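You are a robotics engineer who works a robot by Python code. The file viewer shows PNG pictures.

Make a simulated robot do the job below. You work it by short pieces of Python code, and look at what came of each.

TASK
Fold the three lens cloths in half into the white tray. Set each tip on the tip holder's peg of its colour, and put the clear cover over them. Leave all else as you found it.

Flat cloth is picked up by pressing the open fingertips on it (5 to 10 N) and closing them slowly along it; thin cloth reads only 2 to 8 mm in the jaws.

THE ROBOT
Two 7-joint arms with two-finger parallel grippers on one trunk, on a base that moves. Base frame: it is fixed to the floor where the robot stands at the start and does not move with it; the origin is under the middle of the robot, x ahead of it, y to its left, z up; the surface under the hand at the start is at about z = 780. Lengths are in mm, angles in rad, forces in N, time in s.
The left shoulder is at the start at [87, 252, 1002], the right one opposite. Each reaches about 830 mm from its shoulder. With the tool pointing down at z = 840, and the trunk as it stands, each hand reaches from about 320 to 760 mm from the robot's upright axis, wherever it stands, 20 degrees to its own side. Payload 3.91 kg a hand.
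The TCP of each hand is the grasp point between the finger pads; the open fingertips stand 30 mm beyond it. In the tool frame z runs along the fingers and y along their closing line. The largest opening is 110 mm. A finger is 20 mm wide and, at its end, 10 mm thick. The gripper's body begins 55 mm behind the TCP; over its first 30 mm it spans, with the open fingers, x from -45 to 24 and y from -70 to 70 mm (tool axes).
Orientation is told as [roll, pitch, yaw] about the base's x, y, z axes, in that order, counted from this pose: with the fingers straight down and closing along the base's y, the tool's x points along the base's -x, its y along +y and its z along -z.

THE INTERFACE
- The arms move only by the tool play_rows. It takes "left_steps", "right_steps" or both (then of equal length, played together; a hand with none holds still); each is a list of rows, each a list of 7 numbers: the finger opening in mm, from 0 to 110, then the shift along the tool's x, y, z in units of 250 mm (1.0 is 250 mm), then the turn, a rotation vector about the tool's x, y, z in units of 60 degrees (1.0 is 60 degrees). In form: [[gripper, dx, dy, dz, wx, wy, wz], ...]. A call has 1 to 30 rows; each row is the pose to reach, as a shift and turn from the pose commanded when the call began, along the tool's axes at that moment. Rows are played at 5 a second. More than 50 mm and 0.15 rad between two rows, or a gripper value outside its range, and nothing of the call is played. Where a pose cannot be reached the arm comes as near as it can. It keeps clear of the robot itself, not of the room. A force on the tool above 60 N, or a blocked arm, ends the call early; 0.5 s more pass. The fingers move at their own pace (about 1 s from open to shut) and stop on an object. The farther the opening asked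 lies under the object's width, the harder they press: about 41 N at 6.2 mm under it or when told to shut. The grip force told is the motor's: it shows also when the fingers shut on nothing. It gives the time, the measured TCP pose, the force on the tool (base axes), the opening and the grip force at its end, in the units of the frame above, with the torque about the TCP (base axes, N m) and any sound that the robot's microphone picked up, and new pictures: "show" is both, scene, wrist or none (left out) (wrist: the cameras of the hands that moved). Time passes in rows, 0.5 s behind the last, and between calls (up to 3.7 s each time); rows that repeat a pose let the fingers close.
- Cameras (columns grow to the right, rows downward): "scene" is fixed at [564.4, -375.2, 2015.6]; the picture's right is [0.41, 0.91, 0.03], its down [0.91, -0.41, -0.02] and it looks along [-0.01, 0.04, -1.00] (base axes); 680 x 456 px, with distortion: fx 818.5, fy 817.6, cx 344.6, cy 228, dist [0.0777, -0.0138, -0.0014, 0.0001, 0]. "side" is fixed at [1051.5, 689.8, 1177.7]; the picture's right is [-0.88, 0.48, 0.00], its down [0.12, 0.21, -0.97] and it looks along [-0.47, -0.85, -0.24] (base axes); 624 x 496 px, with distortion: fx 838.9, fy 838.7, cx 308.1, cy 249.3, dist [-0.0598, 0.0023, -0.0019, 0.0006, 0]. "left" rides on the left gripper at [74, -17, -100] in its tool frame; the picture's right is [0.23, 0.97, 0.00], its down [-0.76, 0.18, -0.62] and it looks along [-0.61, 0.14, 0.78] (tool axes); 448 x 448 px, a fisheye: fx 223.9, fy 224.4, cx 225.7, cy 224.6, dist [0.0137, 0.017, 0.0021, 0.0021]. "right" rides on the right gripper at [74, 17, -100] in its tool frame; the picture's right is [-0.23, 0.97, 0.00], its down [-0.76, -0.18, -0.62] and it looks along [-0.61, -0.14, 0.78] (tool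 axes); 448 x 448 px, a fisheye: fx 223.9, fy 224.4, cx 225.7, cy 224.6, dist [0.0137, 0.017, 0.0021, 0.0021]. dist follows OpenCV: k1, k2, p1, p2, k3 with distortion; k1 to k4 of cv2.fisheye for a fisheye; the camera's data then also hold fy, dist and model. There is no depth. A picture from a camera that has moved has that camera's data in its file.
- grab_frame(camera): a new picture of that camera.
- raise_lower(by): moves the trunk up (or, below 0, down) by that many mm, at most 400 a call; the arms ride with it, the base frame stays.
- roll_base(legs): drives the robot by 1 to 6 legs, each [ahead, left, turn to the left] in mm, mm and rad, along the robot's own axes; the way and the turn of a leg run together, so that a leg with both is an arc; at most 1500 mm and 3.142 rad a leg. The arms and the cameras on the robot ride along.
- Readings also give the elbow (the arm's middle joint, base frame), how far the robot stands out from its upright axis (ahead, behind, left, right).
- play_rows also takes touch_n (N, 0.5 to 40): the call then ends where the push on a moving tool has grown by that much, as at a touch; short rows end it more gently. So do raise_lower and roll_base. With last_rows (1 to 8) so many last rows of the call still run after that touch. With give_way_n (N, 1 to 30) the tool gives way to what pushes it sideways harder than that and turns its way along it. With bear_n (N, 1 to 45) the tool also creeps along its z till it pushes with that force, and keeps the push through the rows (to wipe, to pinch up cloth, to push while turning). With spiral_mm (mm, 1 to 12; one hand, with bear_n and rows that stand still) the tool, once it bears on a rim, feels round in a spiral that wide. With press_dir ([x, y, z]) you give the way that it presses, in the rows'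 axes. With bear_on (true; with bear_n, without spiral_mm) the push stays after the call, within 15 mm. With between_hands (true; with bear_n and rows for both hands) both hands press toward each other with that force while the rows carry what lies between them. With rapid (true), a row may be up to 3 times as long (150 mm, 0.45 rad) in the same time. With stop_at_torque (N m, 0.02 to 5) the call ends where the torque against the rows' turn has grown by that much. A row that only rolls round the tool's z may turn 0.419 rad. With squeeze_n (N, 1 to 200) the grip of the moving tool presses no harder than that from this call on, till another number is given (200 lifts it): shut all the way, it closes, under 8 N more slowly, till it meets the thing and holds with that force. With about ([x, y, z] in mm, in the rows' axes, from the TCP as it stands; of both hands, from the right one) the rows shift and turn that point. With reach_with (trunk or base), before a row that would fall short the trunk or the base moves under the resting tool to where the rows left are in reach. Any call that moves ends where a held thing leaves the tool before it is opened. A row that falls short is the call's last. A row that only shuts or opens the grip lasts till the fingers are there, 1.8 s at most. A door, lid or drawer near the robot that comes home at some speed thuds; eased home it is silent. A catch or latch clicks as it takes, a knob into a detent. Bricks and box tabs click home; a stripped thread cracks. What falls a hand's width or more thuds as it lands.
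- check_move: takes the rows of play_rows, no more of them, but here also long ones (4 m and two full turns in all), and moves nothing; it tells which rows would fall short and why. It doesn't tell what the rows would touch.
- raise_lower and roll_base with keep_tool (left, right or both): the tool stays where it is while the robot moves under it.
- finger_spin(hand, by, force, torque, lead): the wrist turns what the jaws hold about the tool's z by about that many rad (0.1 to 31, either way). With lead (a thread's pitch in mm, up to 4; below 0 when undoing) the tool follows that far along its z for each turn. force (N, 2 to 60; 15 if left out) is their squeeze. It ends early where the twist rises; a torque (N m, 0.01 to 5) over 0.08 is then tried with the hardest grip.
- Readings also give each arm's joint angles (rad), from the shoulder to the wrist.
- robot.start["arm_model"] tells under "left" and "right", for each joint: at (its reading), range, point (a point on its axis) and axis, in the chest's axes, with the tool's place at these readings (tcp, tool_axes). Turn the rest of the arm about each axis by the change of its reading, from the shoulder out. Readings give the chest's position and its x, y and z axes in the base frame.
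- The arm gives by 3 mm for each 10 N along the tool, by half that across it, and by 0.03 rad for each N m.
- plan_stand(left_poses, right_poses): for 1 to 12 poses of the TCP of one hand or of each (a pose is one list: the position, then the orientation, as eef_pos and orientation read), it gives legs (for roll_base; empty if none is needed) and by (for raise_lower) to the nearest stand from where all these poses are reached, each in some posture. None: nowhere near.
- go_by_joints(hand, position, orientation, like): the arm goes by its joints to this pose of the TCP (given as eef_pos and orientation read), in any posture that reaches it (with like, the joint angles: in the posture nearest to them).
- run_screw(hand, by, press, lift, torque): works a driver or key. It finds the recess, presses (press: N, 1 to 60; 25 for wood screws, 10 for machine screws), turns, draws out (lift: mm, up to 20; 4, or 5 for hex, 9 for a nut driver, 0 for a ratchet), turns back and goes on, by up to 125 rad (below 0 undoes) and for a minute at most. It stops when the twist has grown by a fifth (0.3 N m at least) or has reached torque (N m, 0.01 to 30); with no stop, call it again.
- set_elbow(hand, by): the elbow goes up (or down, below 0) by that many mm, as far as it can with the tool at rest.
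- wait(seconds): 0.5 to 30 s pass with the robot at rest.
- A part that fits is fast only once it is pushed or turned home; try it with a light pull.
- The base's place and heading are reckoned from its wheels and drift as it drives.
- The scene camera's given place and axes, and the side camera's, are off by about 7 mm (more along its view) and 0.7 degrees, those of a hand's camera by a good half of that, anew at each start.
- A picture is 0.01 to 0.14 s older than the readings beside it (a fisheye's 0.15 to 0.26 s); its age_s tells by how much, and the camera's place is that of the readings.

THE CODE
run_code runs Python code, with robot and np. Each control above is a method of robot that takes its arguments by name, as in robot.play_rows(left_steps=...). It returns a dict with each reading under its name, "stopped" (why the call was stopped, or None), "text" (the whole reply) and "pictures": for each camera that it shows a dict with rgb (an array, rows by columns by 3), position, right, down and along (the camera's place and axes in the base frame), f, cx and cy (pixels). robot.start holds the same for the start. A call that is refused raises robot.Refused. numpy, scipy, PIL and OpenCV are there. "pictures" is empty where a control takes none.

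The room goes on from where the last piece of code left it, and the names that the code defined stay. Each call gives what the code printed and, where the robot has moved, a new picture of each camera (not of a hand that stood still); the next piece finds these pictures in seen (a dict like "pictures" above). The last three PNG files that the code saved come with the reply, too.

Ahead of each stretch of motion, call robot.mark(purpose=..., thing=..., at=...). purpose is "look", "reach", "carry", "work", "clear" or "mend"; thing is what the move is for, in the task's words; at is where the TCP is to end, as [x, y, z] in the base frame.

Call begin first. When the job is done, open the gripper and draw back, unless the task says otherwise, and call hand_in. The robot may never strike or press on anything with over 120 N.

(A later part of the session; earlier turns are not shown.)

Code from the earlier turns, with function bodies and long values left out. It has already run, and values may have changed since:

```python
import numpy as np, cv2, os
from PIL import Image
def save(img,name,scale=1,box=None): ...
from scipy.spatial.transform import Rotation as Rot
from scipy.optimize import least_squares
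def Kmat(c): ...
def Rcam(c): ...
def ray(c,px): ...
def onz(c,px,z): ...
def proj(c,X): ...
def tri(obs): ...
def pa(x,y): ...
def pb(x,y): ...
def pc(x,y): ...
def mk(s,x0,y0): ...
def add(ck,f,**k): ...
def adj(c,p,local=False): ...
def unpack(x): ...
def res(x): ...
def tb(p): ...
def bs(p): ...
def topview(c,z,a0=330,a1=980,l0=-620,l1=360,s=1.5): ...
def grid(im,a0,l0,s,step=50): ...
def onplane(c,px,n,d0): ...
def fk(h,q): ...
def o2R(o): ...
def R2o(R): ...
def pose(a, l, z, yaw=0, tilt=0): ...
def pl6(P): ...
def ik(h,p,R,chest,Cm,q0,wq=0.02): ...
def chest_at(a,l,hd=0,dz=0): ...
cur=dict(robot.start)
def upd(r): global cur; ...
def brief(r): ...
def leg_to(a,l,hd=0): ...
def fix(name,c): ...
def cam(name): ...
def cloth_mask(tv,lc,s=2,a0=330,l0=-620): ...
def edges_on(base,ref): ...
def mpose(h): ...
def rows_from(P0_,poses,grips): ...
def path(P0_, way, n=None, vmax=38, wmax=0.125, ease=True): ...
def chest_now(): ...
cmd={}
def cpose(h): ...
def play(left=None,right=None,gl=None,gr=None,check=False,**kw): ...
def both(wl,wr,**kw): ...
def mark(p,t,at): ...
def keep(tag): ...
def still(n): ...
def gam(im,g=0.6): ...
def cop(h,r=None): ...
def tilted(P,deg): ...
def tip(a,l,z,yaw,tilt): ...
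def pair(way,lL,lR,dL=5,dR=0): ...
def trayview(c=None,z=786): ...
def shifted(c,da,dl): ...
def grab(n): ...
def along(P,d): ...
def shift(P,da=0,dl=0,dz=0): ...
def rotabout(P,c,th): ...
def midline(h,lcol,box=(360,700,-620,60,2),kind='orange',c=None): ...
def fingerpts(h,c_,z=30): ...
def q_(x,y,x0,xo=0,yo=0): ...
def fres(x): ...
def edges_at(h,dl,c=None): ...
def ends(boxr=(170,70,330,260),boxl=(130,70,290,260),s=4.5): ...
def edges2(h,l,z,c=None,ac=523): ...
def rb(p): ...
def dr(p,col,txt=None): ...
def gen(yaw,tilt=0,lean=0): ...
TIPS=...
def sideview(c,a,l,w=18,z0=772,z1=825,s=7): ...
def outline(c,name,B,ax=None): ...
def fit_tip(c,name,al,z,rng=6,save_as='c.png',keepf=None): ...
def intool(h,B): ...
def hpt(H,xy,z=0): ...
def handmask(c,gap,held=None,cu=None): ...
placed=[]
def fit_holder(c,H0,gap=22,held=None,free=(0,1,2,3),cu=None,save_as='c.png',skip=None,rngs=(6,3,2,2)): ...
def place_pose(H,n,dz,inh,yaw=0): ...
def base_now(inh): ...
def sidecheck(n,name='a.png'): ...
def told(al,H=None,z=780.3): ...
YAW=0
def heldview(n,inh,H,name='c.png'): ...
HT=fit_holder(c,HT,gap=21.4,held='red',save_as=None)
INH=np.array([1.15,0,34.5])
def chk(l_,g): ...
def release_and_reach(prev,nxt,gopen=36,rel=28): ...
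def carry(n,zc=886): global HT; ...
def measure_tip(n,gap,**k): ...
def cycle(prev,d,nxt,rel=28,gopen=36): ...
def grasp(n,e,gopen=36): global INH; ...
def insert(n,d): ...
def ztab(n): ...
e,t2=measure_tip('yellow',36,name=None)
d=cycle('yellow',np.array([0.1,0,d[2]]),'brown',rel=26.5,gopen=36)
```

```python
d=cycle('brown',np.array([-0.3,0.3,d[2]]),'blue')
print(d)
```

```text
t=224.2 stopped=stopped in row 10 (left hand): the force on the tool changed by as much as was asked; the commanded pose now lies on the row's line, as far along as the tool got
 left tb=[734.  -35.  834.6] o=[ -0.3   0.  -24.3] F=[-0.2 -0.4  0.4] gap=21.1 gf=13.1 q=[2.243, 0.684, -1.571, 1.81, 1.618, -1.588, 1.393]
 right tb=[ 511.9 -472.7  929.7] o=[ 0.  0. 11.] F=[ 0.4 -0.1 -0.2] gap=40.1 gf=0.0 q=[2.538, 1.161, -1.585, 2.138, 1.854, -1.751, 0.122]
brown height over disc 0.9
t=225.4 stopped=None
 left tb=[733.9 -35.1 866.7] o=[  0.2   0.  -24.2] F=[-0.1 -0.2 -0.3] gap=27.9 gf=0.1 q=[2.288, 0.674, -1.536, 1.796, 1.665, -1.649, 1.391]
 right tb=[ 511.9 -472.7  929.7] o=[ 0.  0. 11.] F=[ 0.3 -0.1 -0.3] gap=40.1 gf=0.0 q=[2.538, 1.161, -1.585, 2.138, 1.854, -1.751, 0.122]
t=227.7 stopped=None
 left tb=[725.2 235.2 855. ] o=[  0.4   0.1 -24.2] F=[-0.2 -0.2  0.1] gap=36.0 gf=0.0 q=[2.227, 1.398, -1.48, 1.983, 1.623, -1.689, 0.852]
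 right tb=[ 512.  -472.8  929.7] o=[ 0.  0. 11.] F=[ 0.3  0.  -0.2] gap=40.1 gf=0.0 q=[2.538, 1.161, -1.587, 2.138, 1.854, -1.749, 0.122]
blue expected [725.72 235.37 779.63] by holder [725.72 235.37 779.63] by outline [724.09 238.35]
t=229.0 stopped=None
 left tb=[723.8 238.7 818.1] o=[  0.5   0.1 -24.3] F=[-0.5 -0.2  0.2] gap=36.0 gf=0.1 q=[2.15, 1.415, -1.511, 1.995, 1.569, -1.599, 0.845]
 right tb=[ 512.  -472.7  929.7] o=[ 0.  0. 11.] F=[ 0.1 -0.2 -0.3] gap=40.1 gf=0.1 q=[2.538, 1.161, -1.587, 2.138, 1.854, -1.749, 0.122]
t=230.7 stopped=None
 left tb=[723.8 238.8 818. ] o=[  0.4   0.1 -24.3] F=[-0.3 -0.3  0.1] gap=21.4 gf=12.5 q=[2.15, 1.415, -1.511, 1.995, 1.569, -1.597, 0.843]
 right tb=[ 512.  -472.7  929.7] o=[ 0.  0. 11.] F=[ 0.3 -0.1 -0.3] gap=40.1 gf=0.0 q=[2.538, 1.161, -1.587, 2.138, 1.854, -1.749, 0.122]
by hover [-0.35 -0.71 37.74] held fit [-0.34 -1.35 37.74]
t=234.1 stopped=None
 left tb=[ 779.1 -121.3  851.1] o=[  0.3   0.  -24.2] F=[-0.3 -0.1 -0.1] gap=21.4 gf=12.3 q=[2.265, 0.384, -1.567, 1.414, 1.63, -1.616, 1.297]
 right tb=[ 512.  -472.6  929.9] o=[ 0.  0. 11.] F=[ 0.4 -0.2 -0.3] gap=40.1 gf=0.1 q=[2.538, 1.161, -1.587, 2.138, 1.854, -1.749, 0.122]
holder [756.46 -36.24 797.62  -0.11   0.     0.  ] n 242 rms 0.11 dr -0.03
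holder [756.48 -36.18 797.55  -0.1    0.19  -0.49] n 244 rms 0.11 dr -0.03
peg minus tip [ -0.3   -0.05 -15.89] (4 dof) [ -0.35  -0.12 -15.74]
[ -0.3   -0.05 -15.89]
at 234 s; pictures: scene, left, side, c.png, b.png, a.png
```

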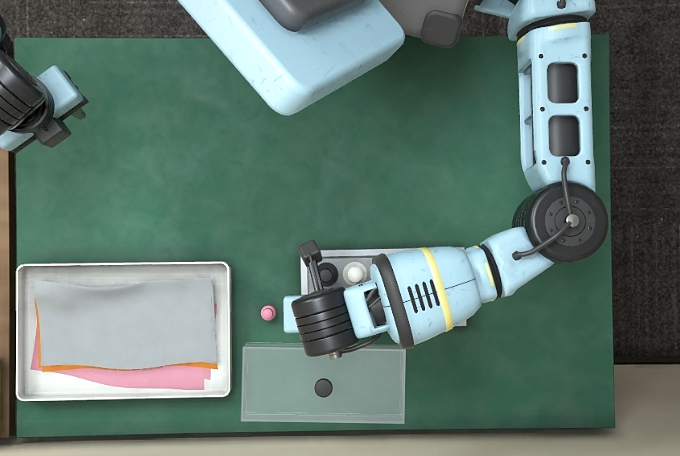

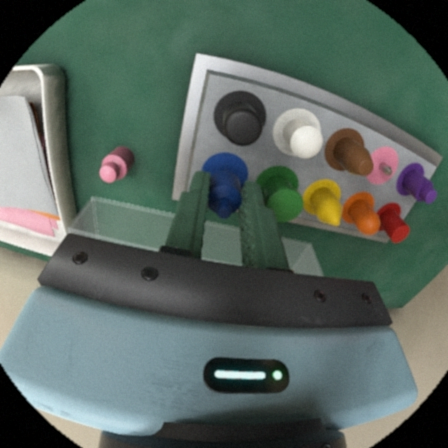

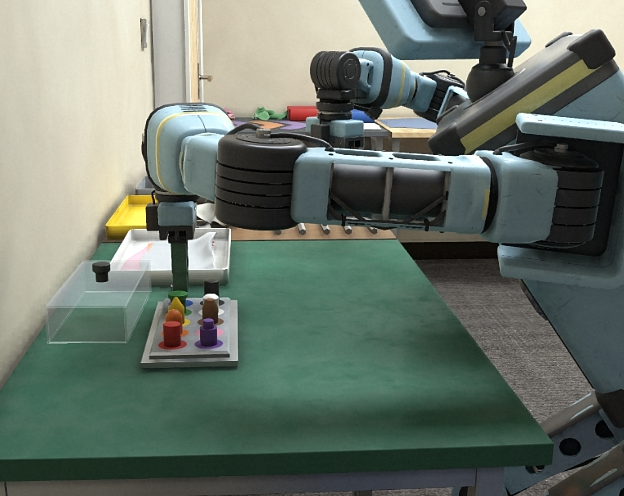

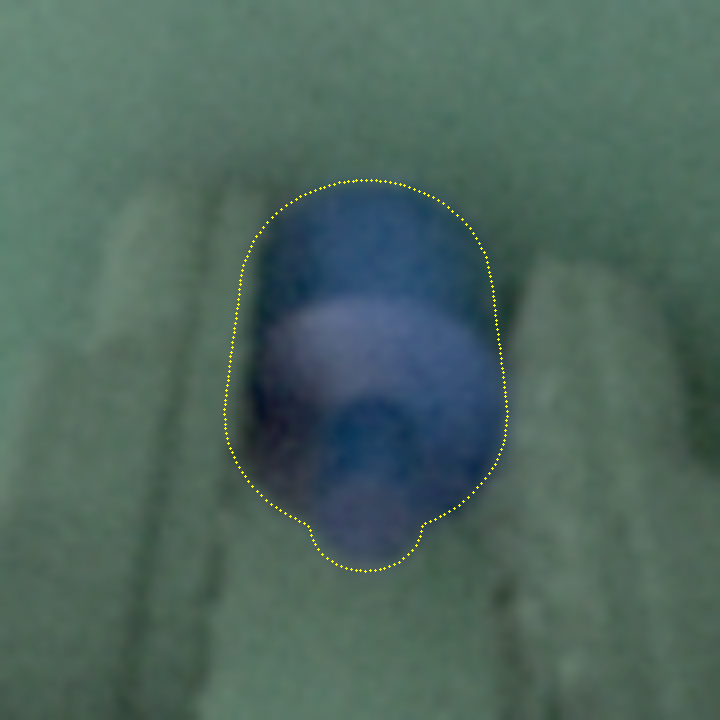

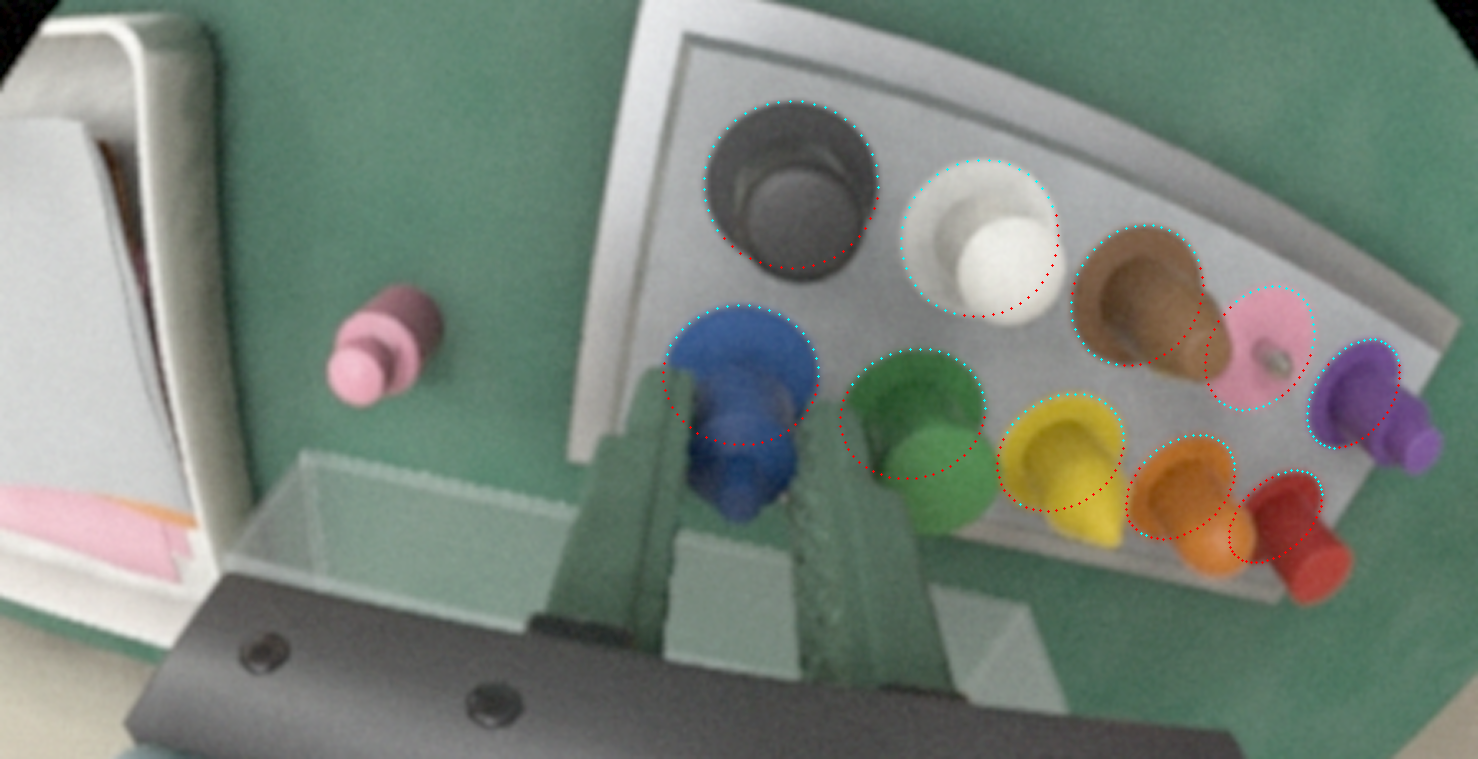

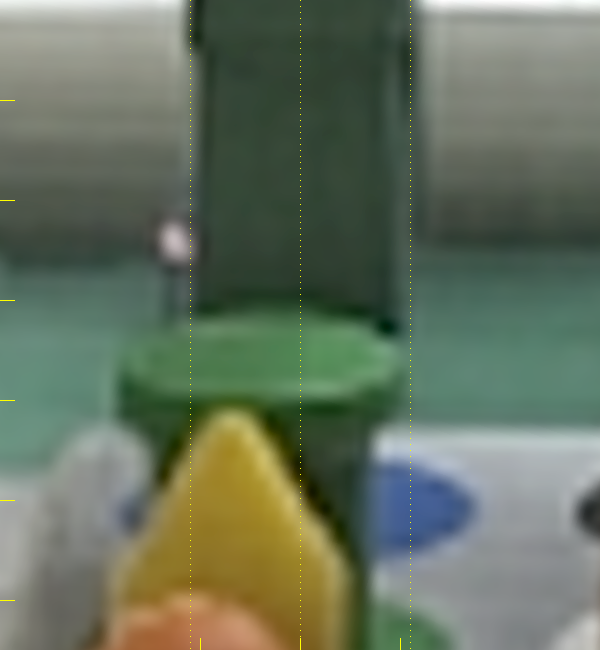

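```python
d=cycle('blue',np.array([0.0,0.0,d[2]]),'pink',rel=26.5)
print(d)
```

```text
t=236.6 stopped=stopped in row 10 (left hand): the force on the tool changed by as much as was asked; the commanded pose now lies on the row's line, as far along as the tool got
 left tb=[ 778.7 -121.   836. ] o=[  0.3   0.  -24.3] F=[-0.3  0.1  0.7] gap=21.4 gf=12.8 q=[2.238, 0.387, -1.571, 1.421, 1.609, -1.597, 1.3]
 right tb=[ 512.  -472.7  929.7] o=[ 0.  0. 11.] F=[ 0.4 -0.2 -0.3] gap=40.1 gf=0.0 q=[2.538, 1.161, -1.587, 2.138, 1.854, -1.749, 0.122]
blue height over disc 0.8
t=237.9 stopped=None
 left tb=[ 778.8 -120.7  867.6] o=[  0.2   0.  -24.2] F=[-0.3 -0.3 -0.2] gap=26.2 gf=0.0 q=[2.278, 0.384, -1.538, 1.41, 1.639, -1.653, 1.295]
 right tb=[ 512.  -472.6  929.6] o=[ 0.  0. 11.] F=[ 0.3 -0.2 -0.3] gap=40.1 gf=0.1 q=[2.538, 1.161, -1.587, 2.138, 1.854, -1.749, 0.122]
t=239.3 stopped=None
 left tb=[ 788.6 -210.   853.4] o=[  0.4   0.1 -24.3] F=[-0.2 -0.4  0. ] gap=36.4 gf=0.0 q=[2.258, 0.087, -1.557, 1.04, 1.618, -1.627, 1.218]
 right tb=[ 512.  -472.8  929.5] o=[ 0.1  0.  11. ] F=[ 0.2 -0.4 -0.3] gap=40.1 gf=0.1 q=[2.536, 1.161, -1.588, 2.138, 1.852, -1.747, 0.122]
pink expected [ 789.06 -209.28  778.92] by holder [ 789.06 -209.28  778.92] by outline [ 786.65 -212.31]
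t=240.4 stopped=None
 left tb=[ 786.6 -212.5  815.9] o=[  0.3   0.  -24.3] F=[-0.4 -0.4  0.1] gap=36.4 gf=0.0 q=[2.196, 0.086, -1.573, 1.049, 1.574, -1.578, 1.229]
 right tb=[ 512.  -472.8  929.7] o=[ 0.  0. 11.] F=[ 0.5 -0.2 -0.5] gap=40.1 gf=0.0 q=[2.536, 1.161, -1.587, 2.138, 1.852, -1.747, 0.122]
t=242.3 stopped=None
 left tb=[ 786.5 -212.   815.7] o=[  0.    0.  -24.3] F=[-0.1 -0.2 -0.3] gap=21.1 gf=12.5 q=[2.194, 0.091, -1.571, 1.058, 1.573, -1.573, 1.232]
 right tb=[ 512.  -472.7  929.7] o=[ 0.  0. 11.] F=[ 0.6 -0.3 -0.6] gap=40.1 gf=0.0 q=[2.536, 1.161, -1.587, 2.138, 1.852, -1.747, 0.122]
by hover [-0.12 -0.3  35.12] held fit [-1.84 -1.19 35.12]
t=244.9 stopped=None
 left tb=[731.6   7.  848. ] o=[ -0.1   0.  -24.3] F=[-0.1 -0.3 -0.1] gap=21.1 gf=12.0 q=[2.239, 0.803, -1.527, 1.883, 1.627, -1.634, 1.349]
 right tb=[ 512.  -472.7  929.7] o=[ 0.  0. 11.] F=[ 0.5 -0.1 -0.5] gap=40.1 gf=0.1 q=[2.536, 1.161, -1.587, 2.138, 1.852, -1.747, 0.122]
holder [755.31 -35.4  797.07  -0.06   0.     0.  ] n 194 rms 0.14 dr 0.07
holder [755.34 -35.45 797.27  -0.01   0.23  -0.77] n 191 rms 0.11 dr 0.04
peg minus tip [ -0.89   0.51 -15.75] (4 dof) [ -0.88   0.58 -15.81]
[ -0.89   0.51 -15.75]
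at 245 s; pictures: scene, left, side, c.png, b.png, a.png
```

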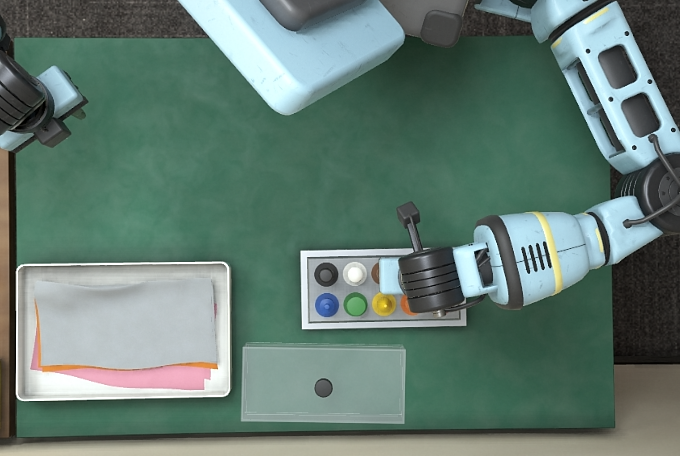

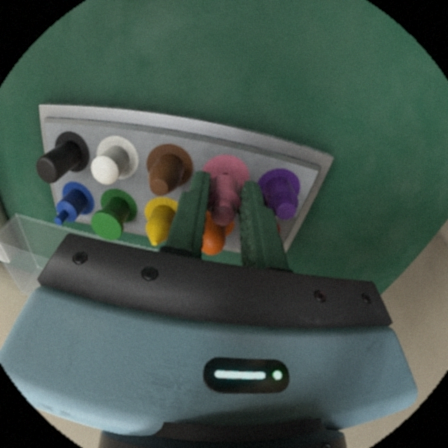

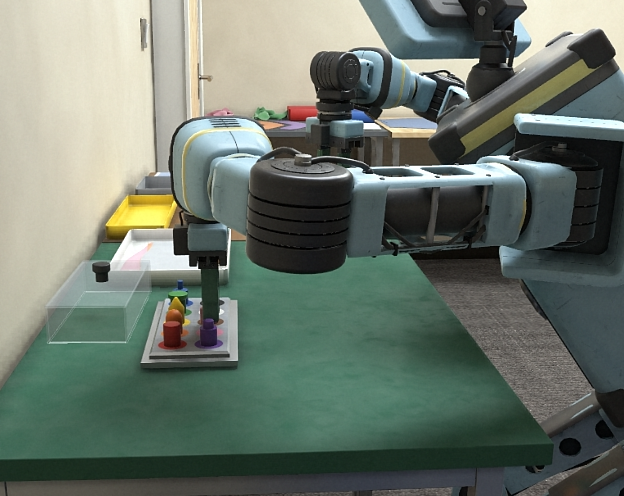

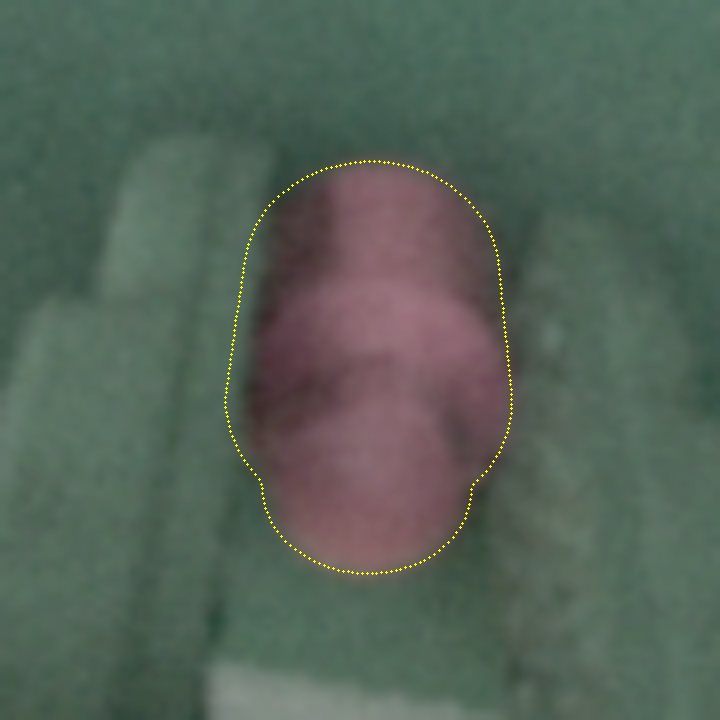

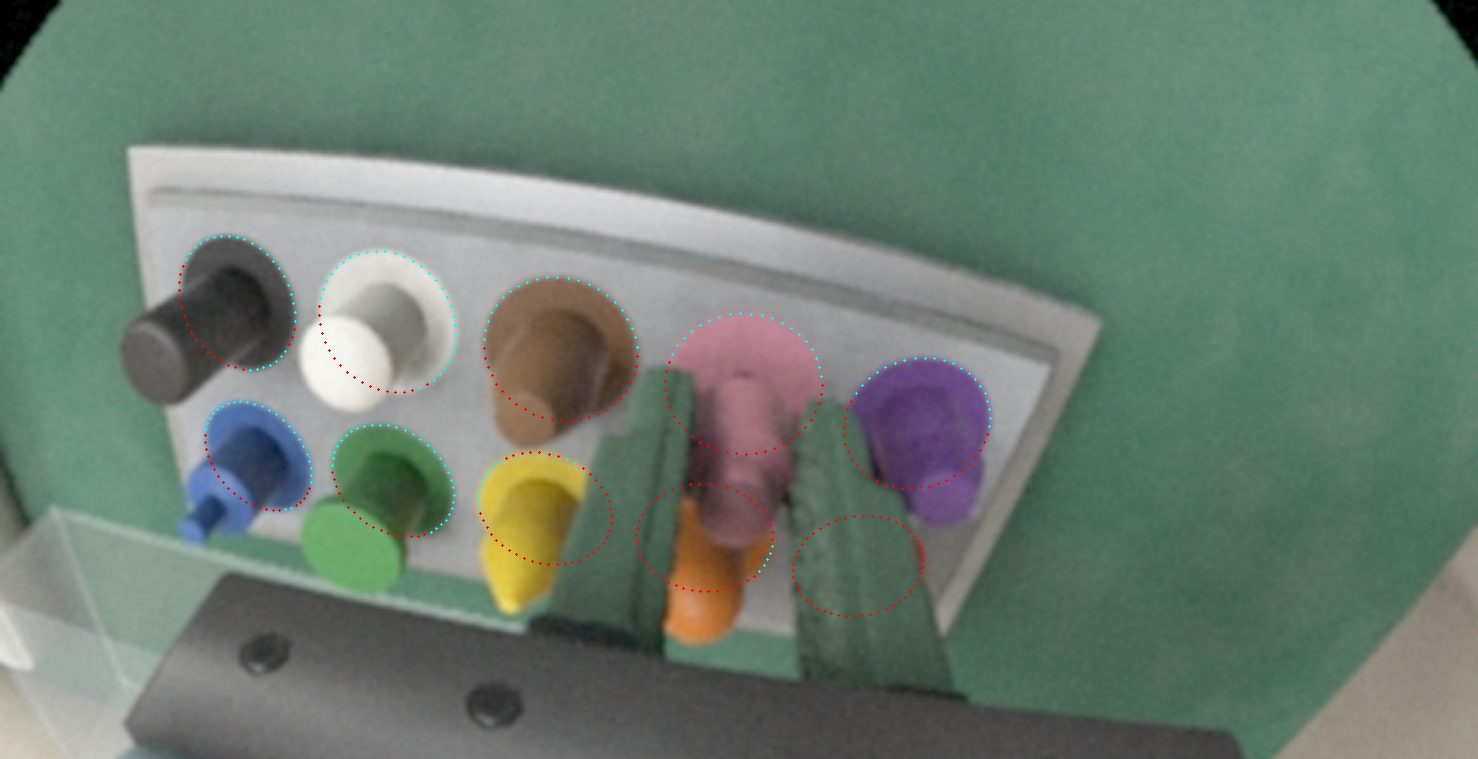

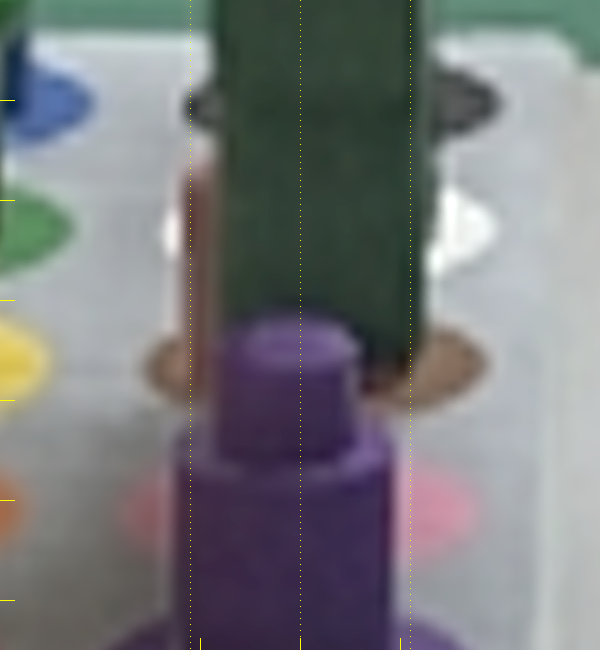

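```python
k=told((878.8,-123.7),z=858.6); print(k)
for z in (868,900,940):
    l_=path(cpose('left'),[pose(731,7,900,YAW),pose(k[0],k[1],max(z,900),YAW),pose(k[0],k[1],z,YAW)])
    try:
        print(z, chk(l_,40))
    except Exception as e:
        print(z,'ERR',e)
```

```text
[ 890.82 -127.41  856.67]
868 None
900 None
940 None
at 245 s; pictures: scene, side
```

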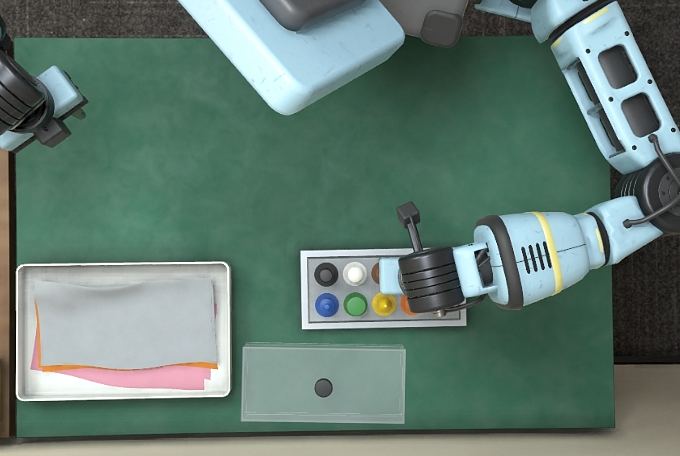

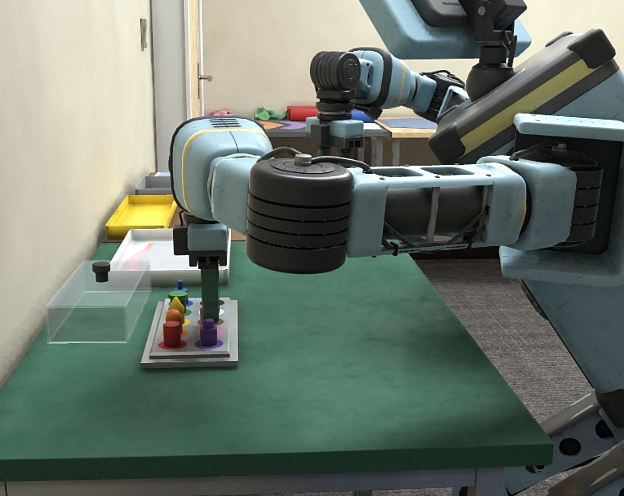

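```python
ok=insert('pink',np.array([-0.9,0.4,d[2]]))
if ok:
    cmd.clear(); P=cpose('left'); p=tb(P[0])
    mark('clear','pink tip',shift(P,0,0,32)[0])
    r=play(left=[P,shift(P,0,0,10),shift(P,0,0,32)],gl=28); placed.append('pink')
    K=np.array([888.5,-128.5])
    mark('reach','clear cover',bs([K[0],K[1],868]))
    u=(K-p[:2])/np.linalg.norm(K-p[:2])
    w=[pose(*(p[:2]+u*25),890,YAW),pose(*(K-u*40),905,YAW-1.8),pose(K[0],K[1],896,YAW-2.1)]
    l_=path(cpose('left'),w); l_+=l_[-1:]; g=[28]+[46]*(len(l_)-1); chk(l_,g)
    r=play(left=l_,gl=g)
    cw=grab('left'); cs=grab('scene'); cd=grab('side'); curK=dict(cur)
    Image.fromarray(gam(cv2.resize(cw['rgb'],None,fx=2.5,fy=2.5,interpolation=cv2.INTER_CUBIC),.7)).save('a.png')
    Image.fromarray(gam(cv2.resize(cd['rgb'][200:380,30:260],None,fx=5,fy=5,interpolation=cv2.INTER_CUBIC),.8)).save('b.png')
```

```text
t=247.3 stopped=stopped in row 9 (left hand): the force on the tool changed by as much as was asked; the commanded pose now lies on the row's line, as far along as the tool got
 left tb=[731.    7.5 833.7] o=[ -0.1   0.  -24.3] F=[-0.5  0.1  0.4] gap=21.1 gf=12.1 q=[2.21, 0.806, -1.534, 1.89, 1.599, -1.613, 1.351]
 right tb=[ 512.  -472.7  929.7] o=[ 0.  0. 11.] F=[ 0.5 -0.3 -0.3] gap=40.1 gf=0.2 q=[2.536, 1.161, -1.587, 2.138, 1.852, -1.747, 0.122]
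pink height over disc 1.4
t=248.5 stopped=None
 left tb=[730.6   7.6 866. ] o=[ -0.1   0.  -24.3] F=[-0.4  0.1 -0.2] gap=27.9 gf=0.0 q=[2.255, 0.801, -1.496, 1.881, 1.651, -1.67, 1.351]
 right tb=[ 512.  -472.7  929.7] o=[ 0.  0. 11.] F=[ 0.6 -0.1 -0.2] gap=40.1 gf=0.0 q=[2.536, 1.161, -1.587, 2.138, 1.852, -1.747, 0.122]
t=250.7 stopped=None
 left tb=[ 888.8 -129.   895. ] o=[  0.3   0.2 -25.9] F=[-0.4 -0.4 -0.2] gap=45.9 gf=0.2 q=[2.306, 0.075, -1.51, 0.59, 1.574, -1.71, 0.754]
 right tb=[ 512.2 -472.2  929.6] o=[ 0.  0. 11.] F=[ 0.4 -0.2 -0.5] gap=40.1 gf=0.0 q=[2.536, 1.161, -1.587, 2.138, 1.852, -1.747, 0.122]
at 251 s; pictures: scene, left, side, a.png, b.png
```

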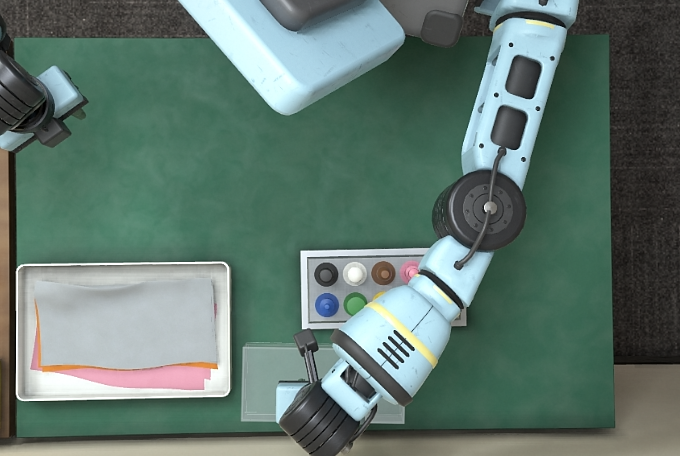

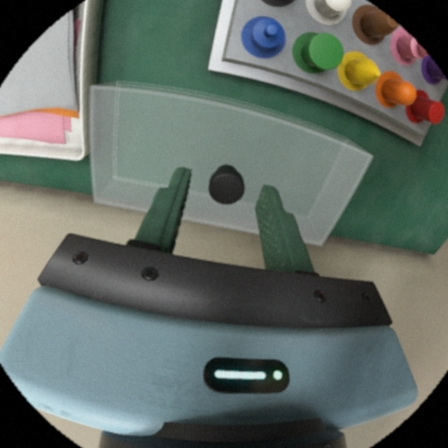

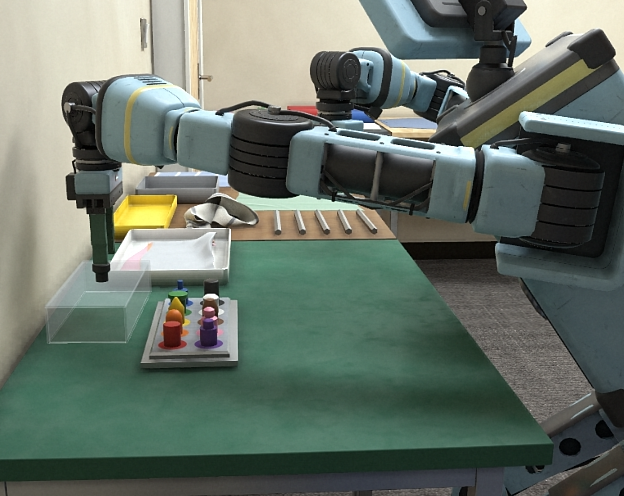

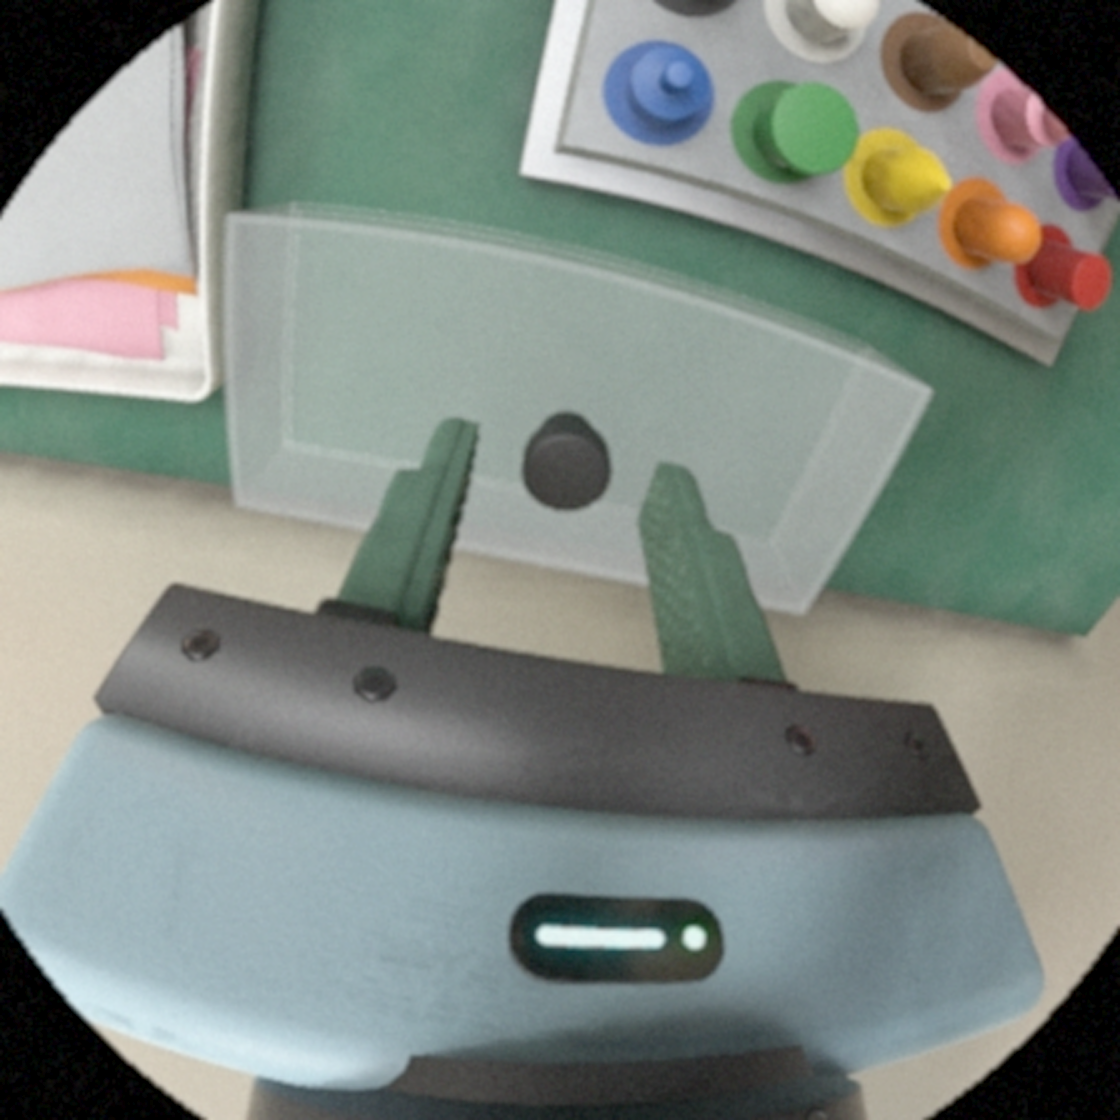

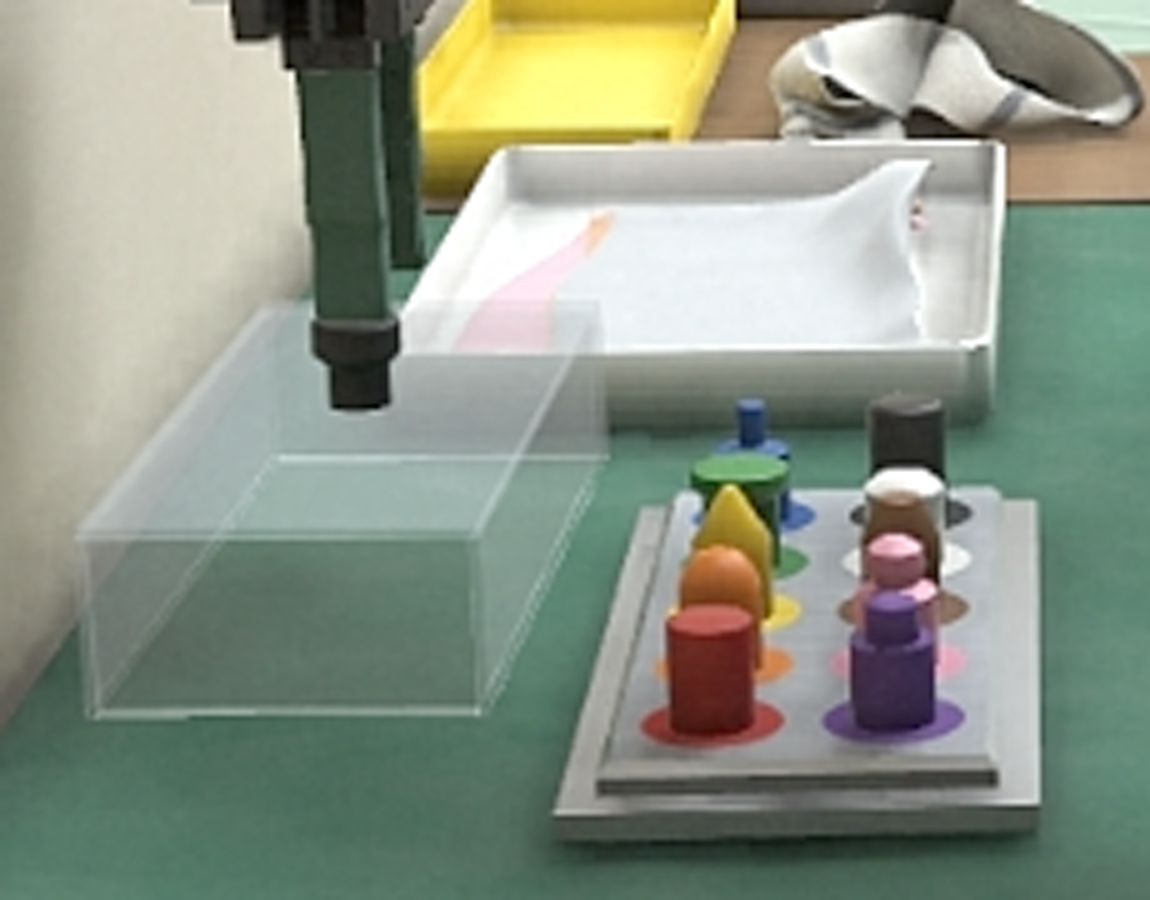

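```python
def boxpts(X,xy,z):
    # X: a,l,z0,yaw,(rx,ry)
    xy=np.atleast_2d(xy); P=np.c_[xy,np.broadcast_to(z,len(xy))]
    R=Rot.from_euler('zxy',[X[3],X[4],X[5]],degrees=True)
    return bs(R.apply(P)+X[:3])
sg=np.array([[-1,-1],[-1,1],[1,-1],[1,1]])
top=(np.array([(228,213),(932,391),(236,505),(805,612)])+.5)/2.5-.5
bot=(np.array([(291,203),(868,346),(285,445),(772,542)])+.5)/2.5-.5
def f(x):
    X=np.r_[x[:4],0,0]; h=sg*x[4:6]/2
    return np.r_[(proj(cw,boxpts(X,h,x[6]))-top).ravel(),(proj(cw,boxpts(X,h,0))-bot).ravel()*.5,(x[5]-236)*.5]
s=least_squares(f,[889,-128,780,-2,104.5,236,51]); print(np.round(s.x,2),np.round(s.fun,2))
H_=fit_holder(cw,HT,gap=46,cu=curK,save_as=None); H6=fit_holder(cw,H_,gap=46,cu=curK,save_as=None,free=range(6))
# zooms of the corners
Z=[]
for p in list(top)+list(bot):
    x0,y0=(p-14).astype(int); im=cv2.resize(cw['rgb'][y0:y0+28,x0:x0+28],None,fx=10,fy=10,interpolation=cv2.INTER_CUBIC)
    im=gam(im,.7); v=(p-[x0,y0]+.5)*10-.5; cv2.circle(im,(int(v[0]),int(v[1])),2,(255,0,0),-1); Z.append(im)
Image.fromarray(np.vstack([np.hstack(Z[:4]),np.hstack(Z[4:])])).save('a.png')
im=gam(cv2.resize(cw['rgb'][150:220,190:260],None,fx=10,fy=10,interpolation=cv2.INTER_CUBIC),.55); Image.fromarray(im).save('b.png')
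```

```text
[ 891.92 -126.12  782.2    -2.47  106.45  236.     49.37] [-0.57  0.31  0.33  0.    0.4  -0.27 -0.57 -0.2   0.59 -0.35  0.5   0.07  0.11 -0.01 -0.04  0.22  0.  ]
holder [756.64 -34.76 798.56   0.12   0.     0.  ] n 143 rms 0.13 dr -0.08
holder [756.55 -34.57 798.05  -0.02   0.79  -0.66] n 145 rms 0.07 dr -0.04
at 251 s; pictures: a.png, b.png
```

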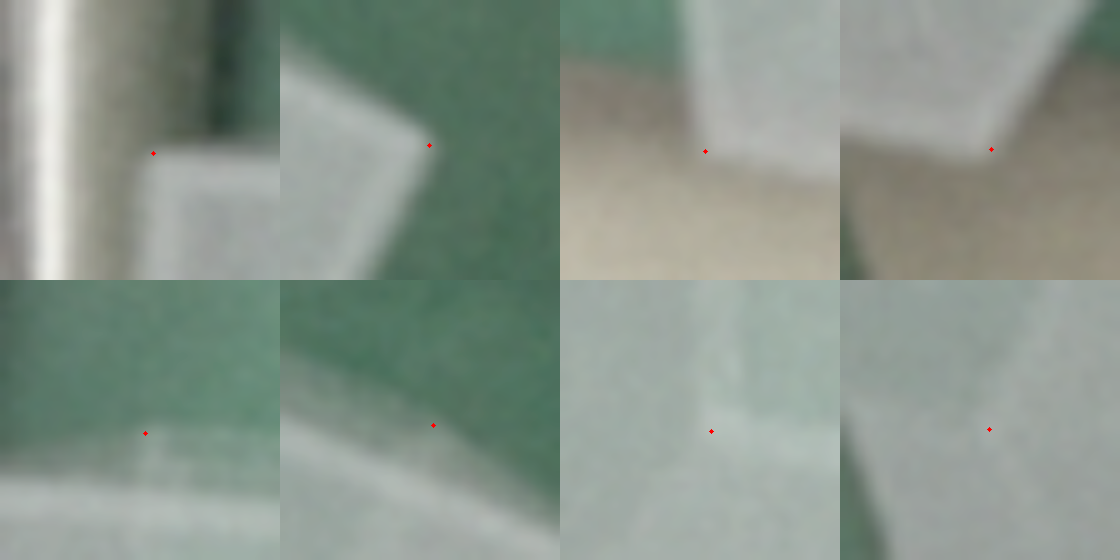

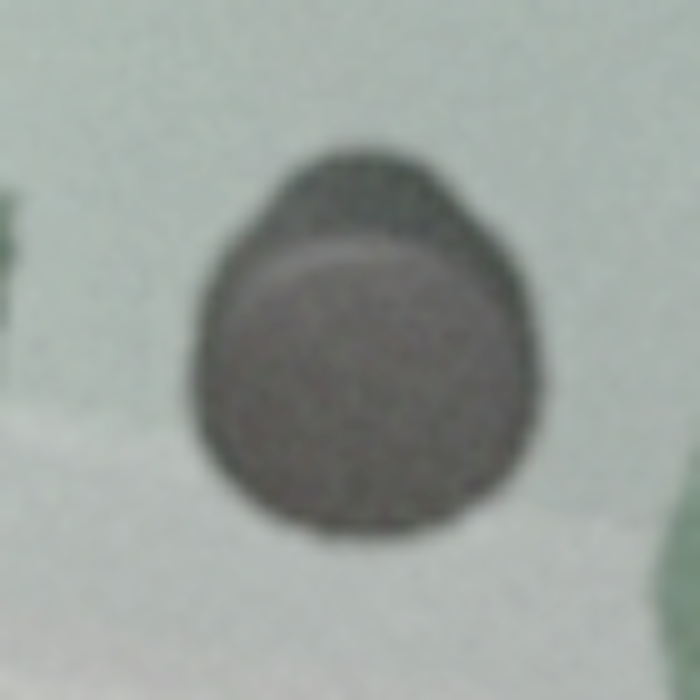

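```python
for z in (856,858,860):
    print(z, tb(onz(cw,[[226.35,188.55]],z)), np.linalg.norm(np.diff(onz(cw,[[208.6,188.0],[243.9,188.0]],z),axis=0)))
print(tb(mpose('left')[0]))
# side cam: finger vs knob
for u in ([30+356/5,200+328/5],[30+351/5,200+315/5]):
    print(u)
```

```text
856 [[ 892.36 -127.07  856.  ]] 25.111854459553996
858 [[ 891.27 -127.31  858.  ]] 24.751888615585855
860 [[ 890.17 -127.56  860.  ]] 24.39192277161769
[ 888.79 -129.    895.  ]
[101.2, 265.6]
[100.2, 263.0]
at 251 s; pictures: none, as the robot has not moved
```

```python
K=np.array([891.5,-126.9])
mark('reach','clear cover',bs([K[0],K[1],867]))
l_=path(cpose('left'),[pose(K[0],K[1],885,YAW-2.1),pose(K[0],K[1],867,YAW-2.1)],vmax=20); chk(l_,46)
r=play(left=l_,gl=[46]*(len(l_)-2)+[38,38]); assert r['stopped'] is None
r=play(left=[cpose('left')]*2,gl=0,squeeze_n=25)
print(r['left_finger_gap'],r['left_force'],r.get('left_torque'))
cg=grab('left'); curG=dict(cur)
Image.fromarray(gam(cv2.resize(cg['rgb'],None,fx=2.5,fy=2.5,interpolation=cv2.INTER_CUBIC),.7)).save('a.png')
```

```text
t=251.7 stopped=None
 left tb=[ 891.9 -126.6  865.2] o=[  0.4   0.2 -26. ] F=[-0.1 -0.1  0. ] gap=37.7 gf=0.0 q=[2.257, 0.089, -1.51, 0.607, 1.552, -1.67, 0.756]
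 right tb=[ 512.2 -472.6  929.5] o=[ 0.  0. 11.] F=[ 0.6 -0.1 -0.2] gap=40.1 gf=0.2 q=[2.536, 1.161, -1.587, 2.138, 1.852, -1.747, 0.122]
t=252.9 stopped=None
 left tb=[ 891.9 -126.5  866.1] o=[  0.4   0.2 -26. ] F=[-0.3 -0.3 -0.1] gap=25.2 gf=23.3 q=[2.258, 0.089, -1.508, 0.607, 1.552, -1.672, 0.756]
 right tb=[ 512.2 -472.5  929.5] o=[ 0.  0. 11.] F=[ 0.6 -0.3 -0.4] gap=40.1 gf=0.1 q=[2.536, 1.161, -1.587, 2.138, 1.852, -1.747, 0.122]
25.2 [-0.4, -0.1, -0.1] None
at 253 s; pictures: scene, left, side, a.png
```

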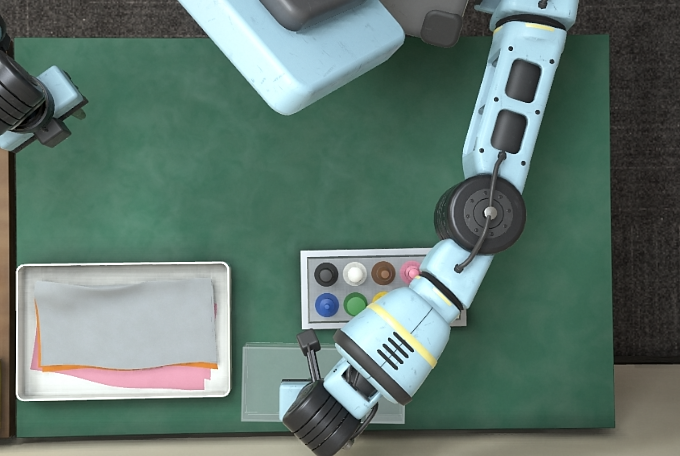

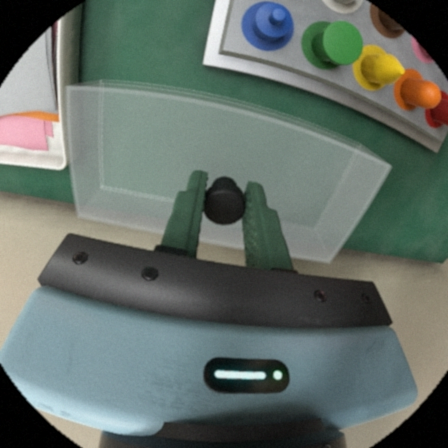

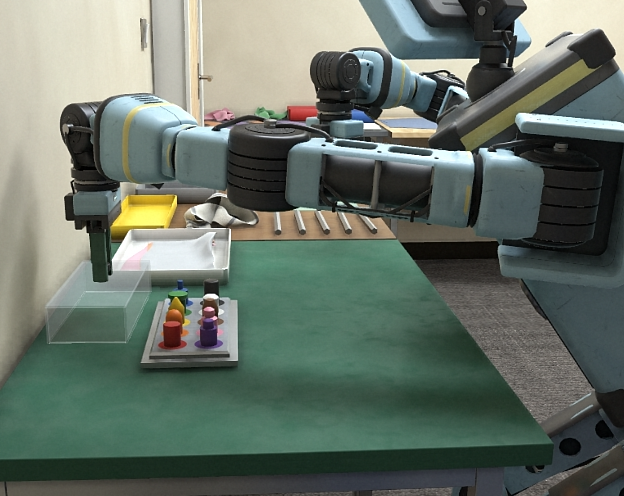

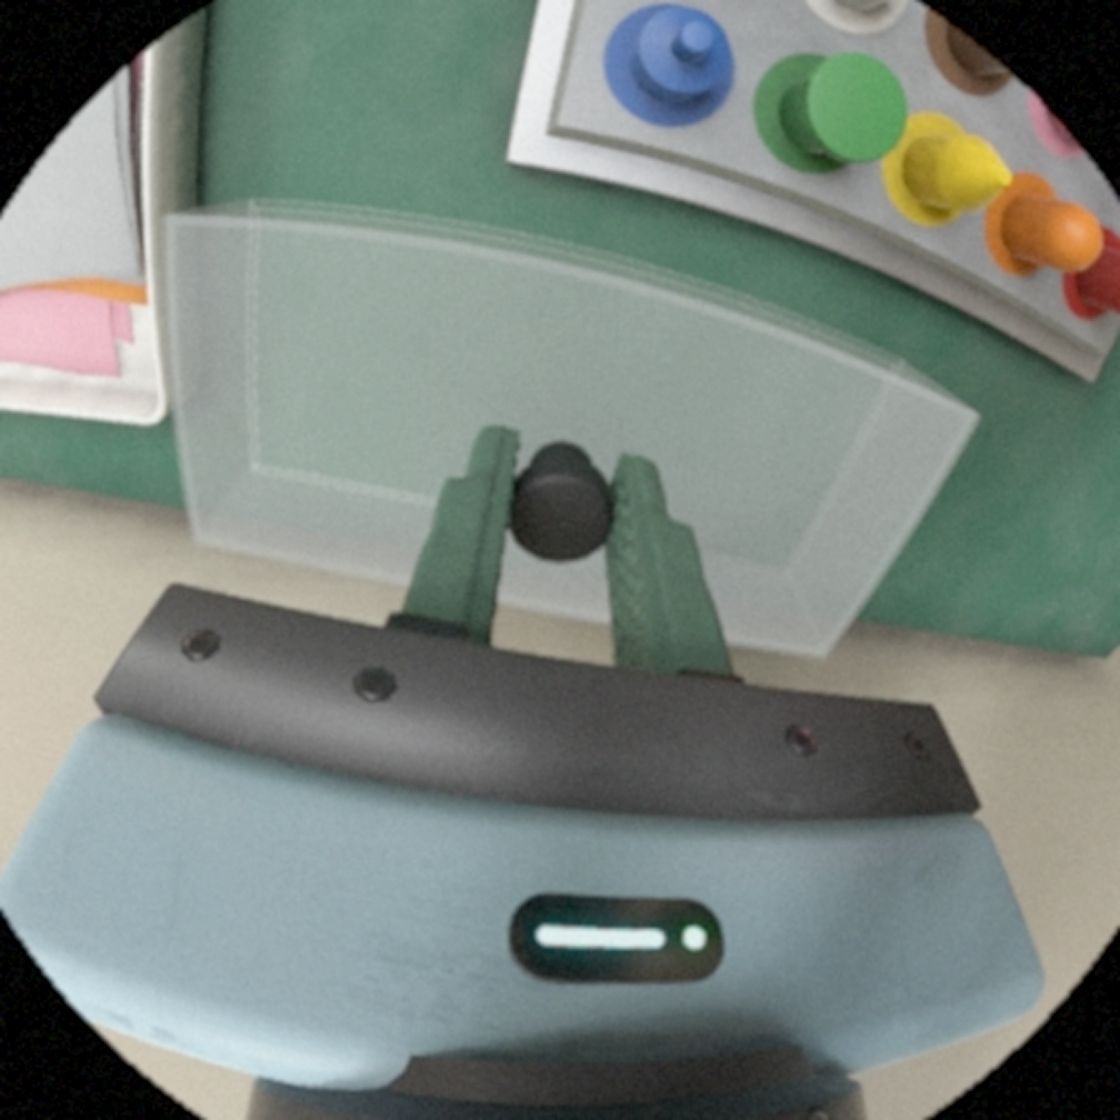

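```python
G=np.array([756.0,-35.8]); u=(G-K)/np.linalg.norm(G-K)
mark('carry','clear cover',bs([G[0],G[1],876]))
w=[pose(K[0],K[1],905,YAW-2.1),pose(*(K+u*22),938,YAW-1.8),pose(*((K+G)/2),945,YAW-1),pose(*(G-u*14),940,YAW+.1),pose(G[0],G[1],922,YAW+.2),pose(G[0],G[1],894,YAW+.2)]
l_=path(cpose('left'),w,vmax=24); l_+=l_[-1:]*2; print(len(l_)); print(np.round([tb(p) for p,R in l_])); chk(l_,0)
r=play(left=l_,gl=0)
ch=grab('left'); cs=grab('scene'); cd=grab('side'); curH=dict(cur)
Image.fromarray(gam(cv2.resize(ch['rgb'][40:300],None,fx=3.3,fy=3.3,interpolation=cv2.INTER_CUBIC),.7)).save('a.png')
Image.fromarray(gam(cv2.resize(cd['rgb'][230:380,120:260],None,fx=7,fy=7,interpolation=cv2.INTER_CUBIC),.8)).save('b.png')
Image.fromarray(gam(cv2.resize(cs['rgb'][230:350,280:490],None,fx=6,fy=6,interpolation=cv2.INTER_CUBIC),.9)).save('c.png')
```

```text
15
[[ 892. -127.  879.]
 [ 892. -127.  901.]
 [ 887. -124.  922.]
 [ 873. -115.  938.]
 [ 857. -104.  942.]
 [ 838.  -91.  944.]
 [ 819.  -78.  945.]
 [ 799.  -65.  944.]
 [ 780.  -52.  942.]
 [ 765.  -42.  938.]
 [ 756.  -36.  919.]
 [ 756.  -36.  902.]
 [ 756.  -36.  894.]
 [ 756.  -36.  894.]
 [ 756.  -36.  894.]]
t=256.0 stopped=None
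 left tb=[756.2 -36.4 892.7] o=[  0.2   0.2 -23.6] F=[-0.3 -0.3 -2.3] gap=25.2 gf=23.3 q=[2.286, 0.639, -1.466, 1.684, 1.669, -1.728, 1.333]
 right tb=[ 512.3 -472.5  929.6] o=[ 0.  0. 11.] F=[ 0.6 -0.3 -0.4] gap=40.1 gf=0.0 q=[2.536, 1.161, -1.587, 2.138, 1.852, -1.747, 0.122]
at 256 s; pictures: scene, left, side, a.png, b.png, c.png
```

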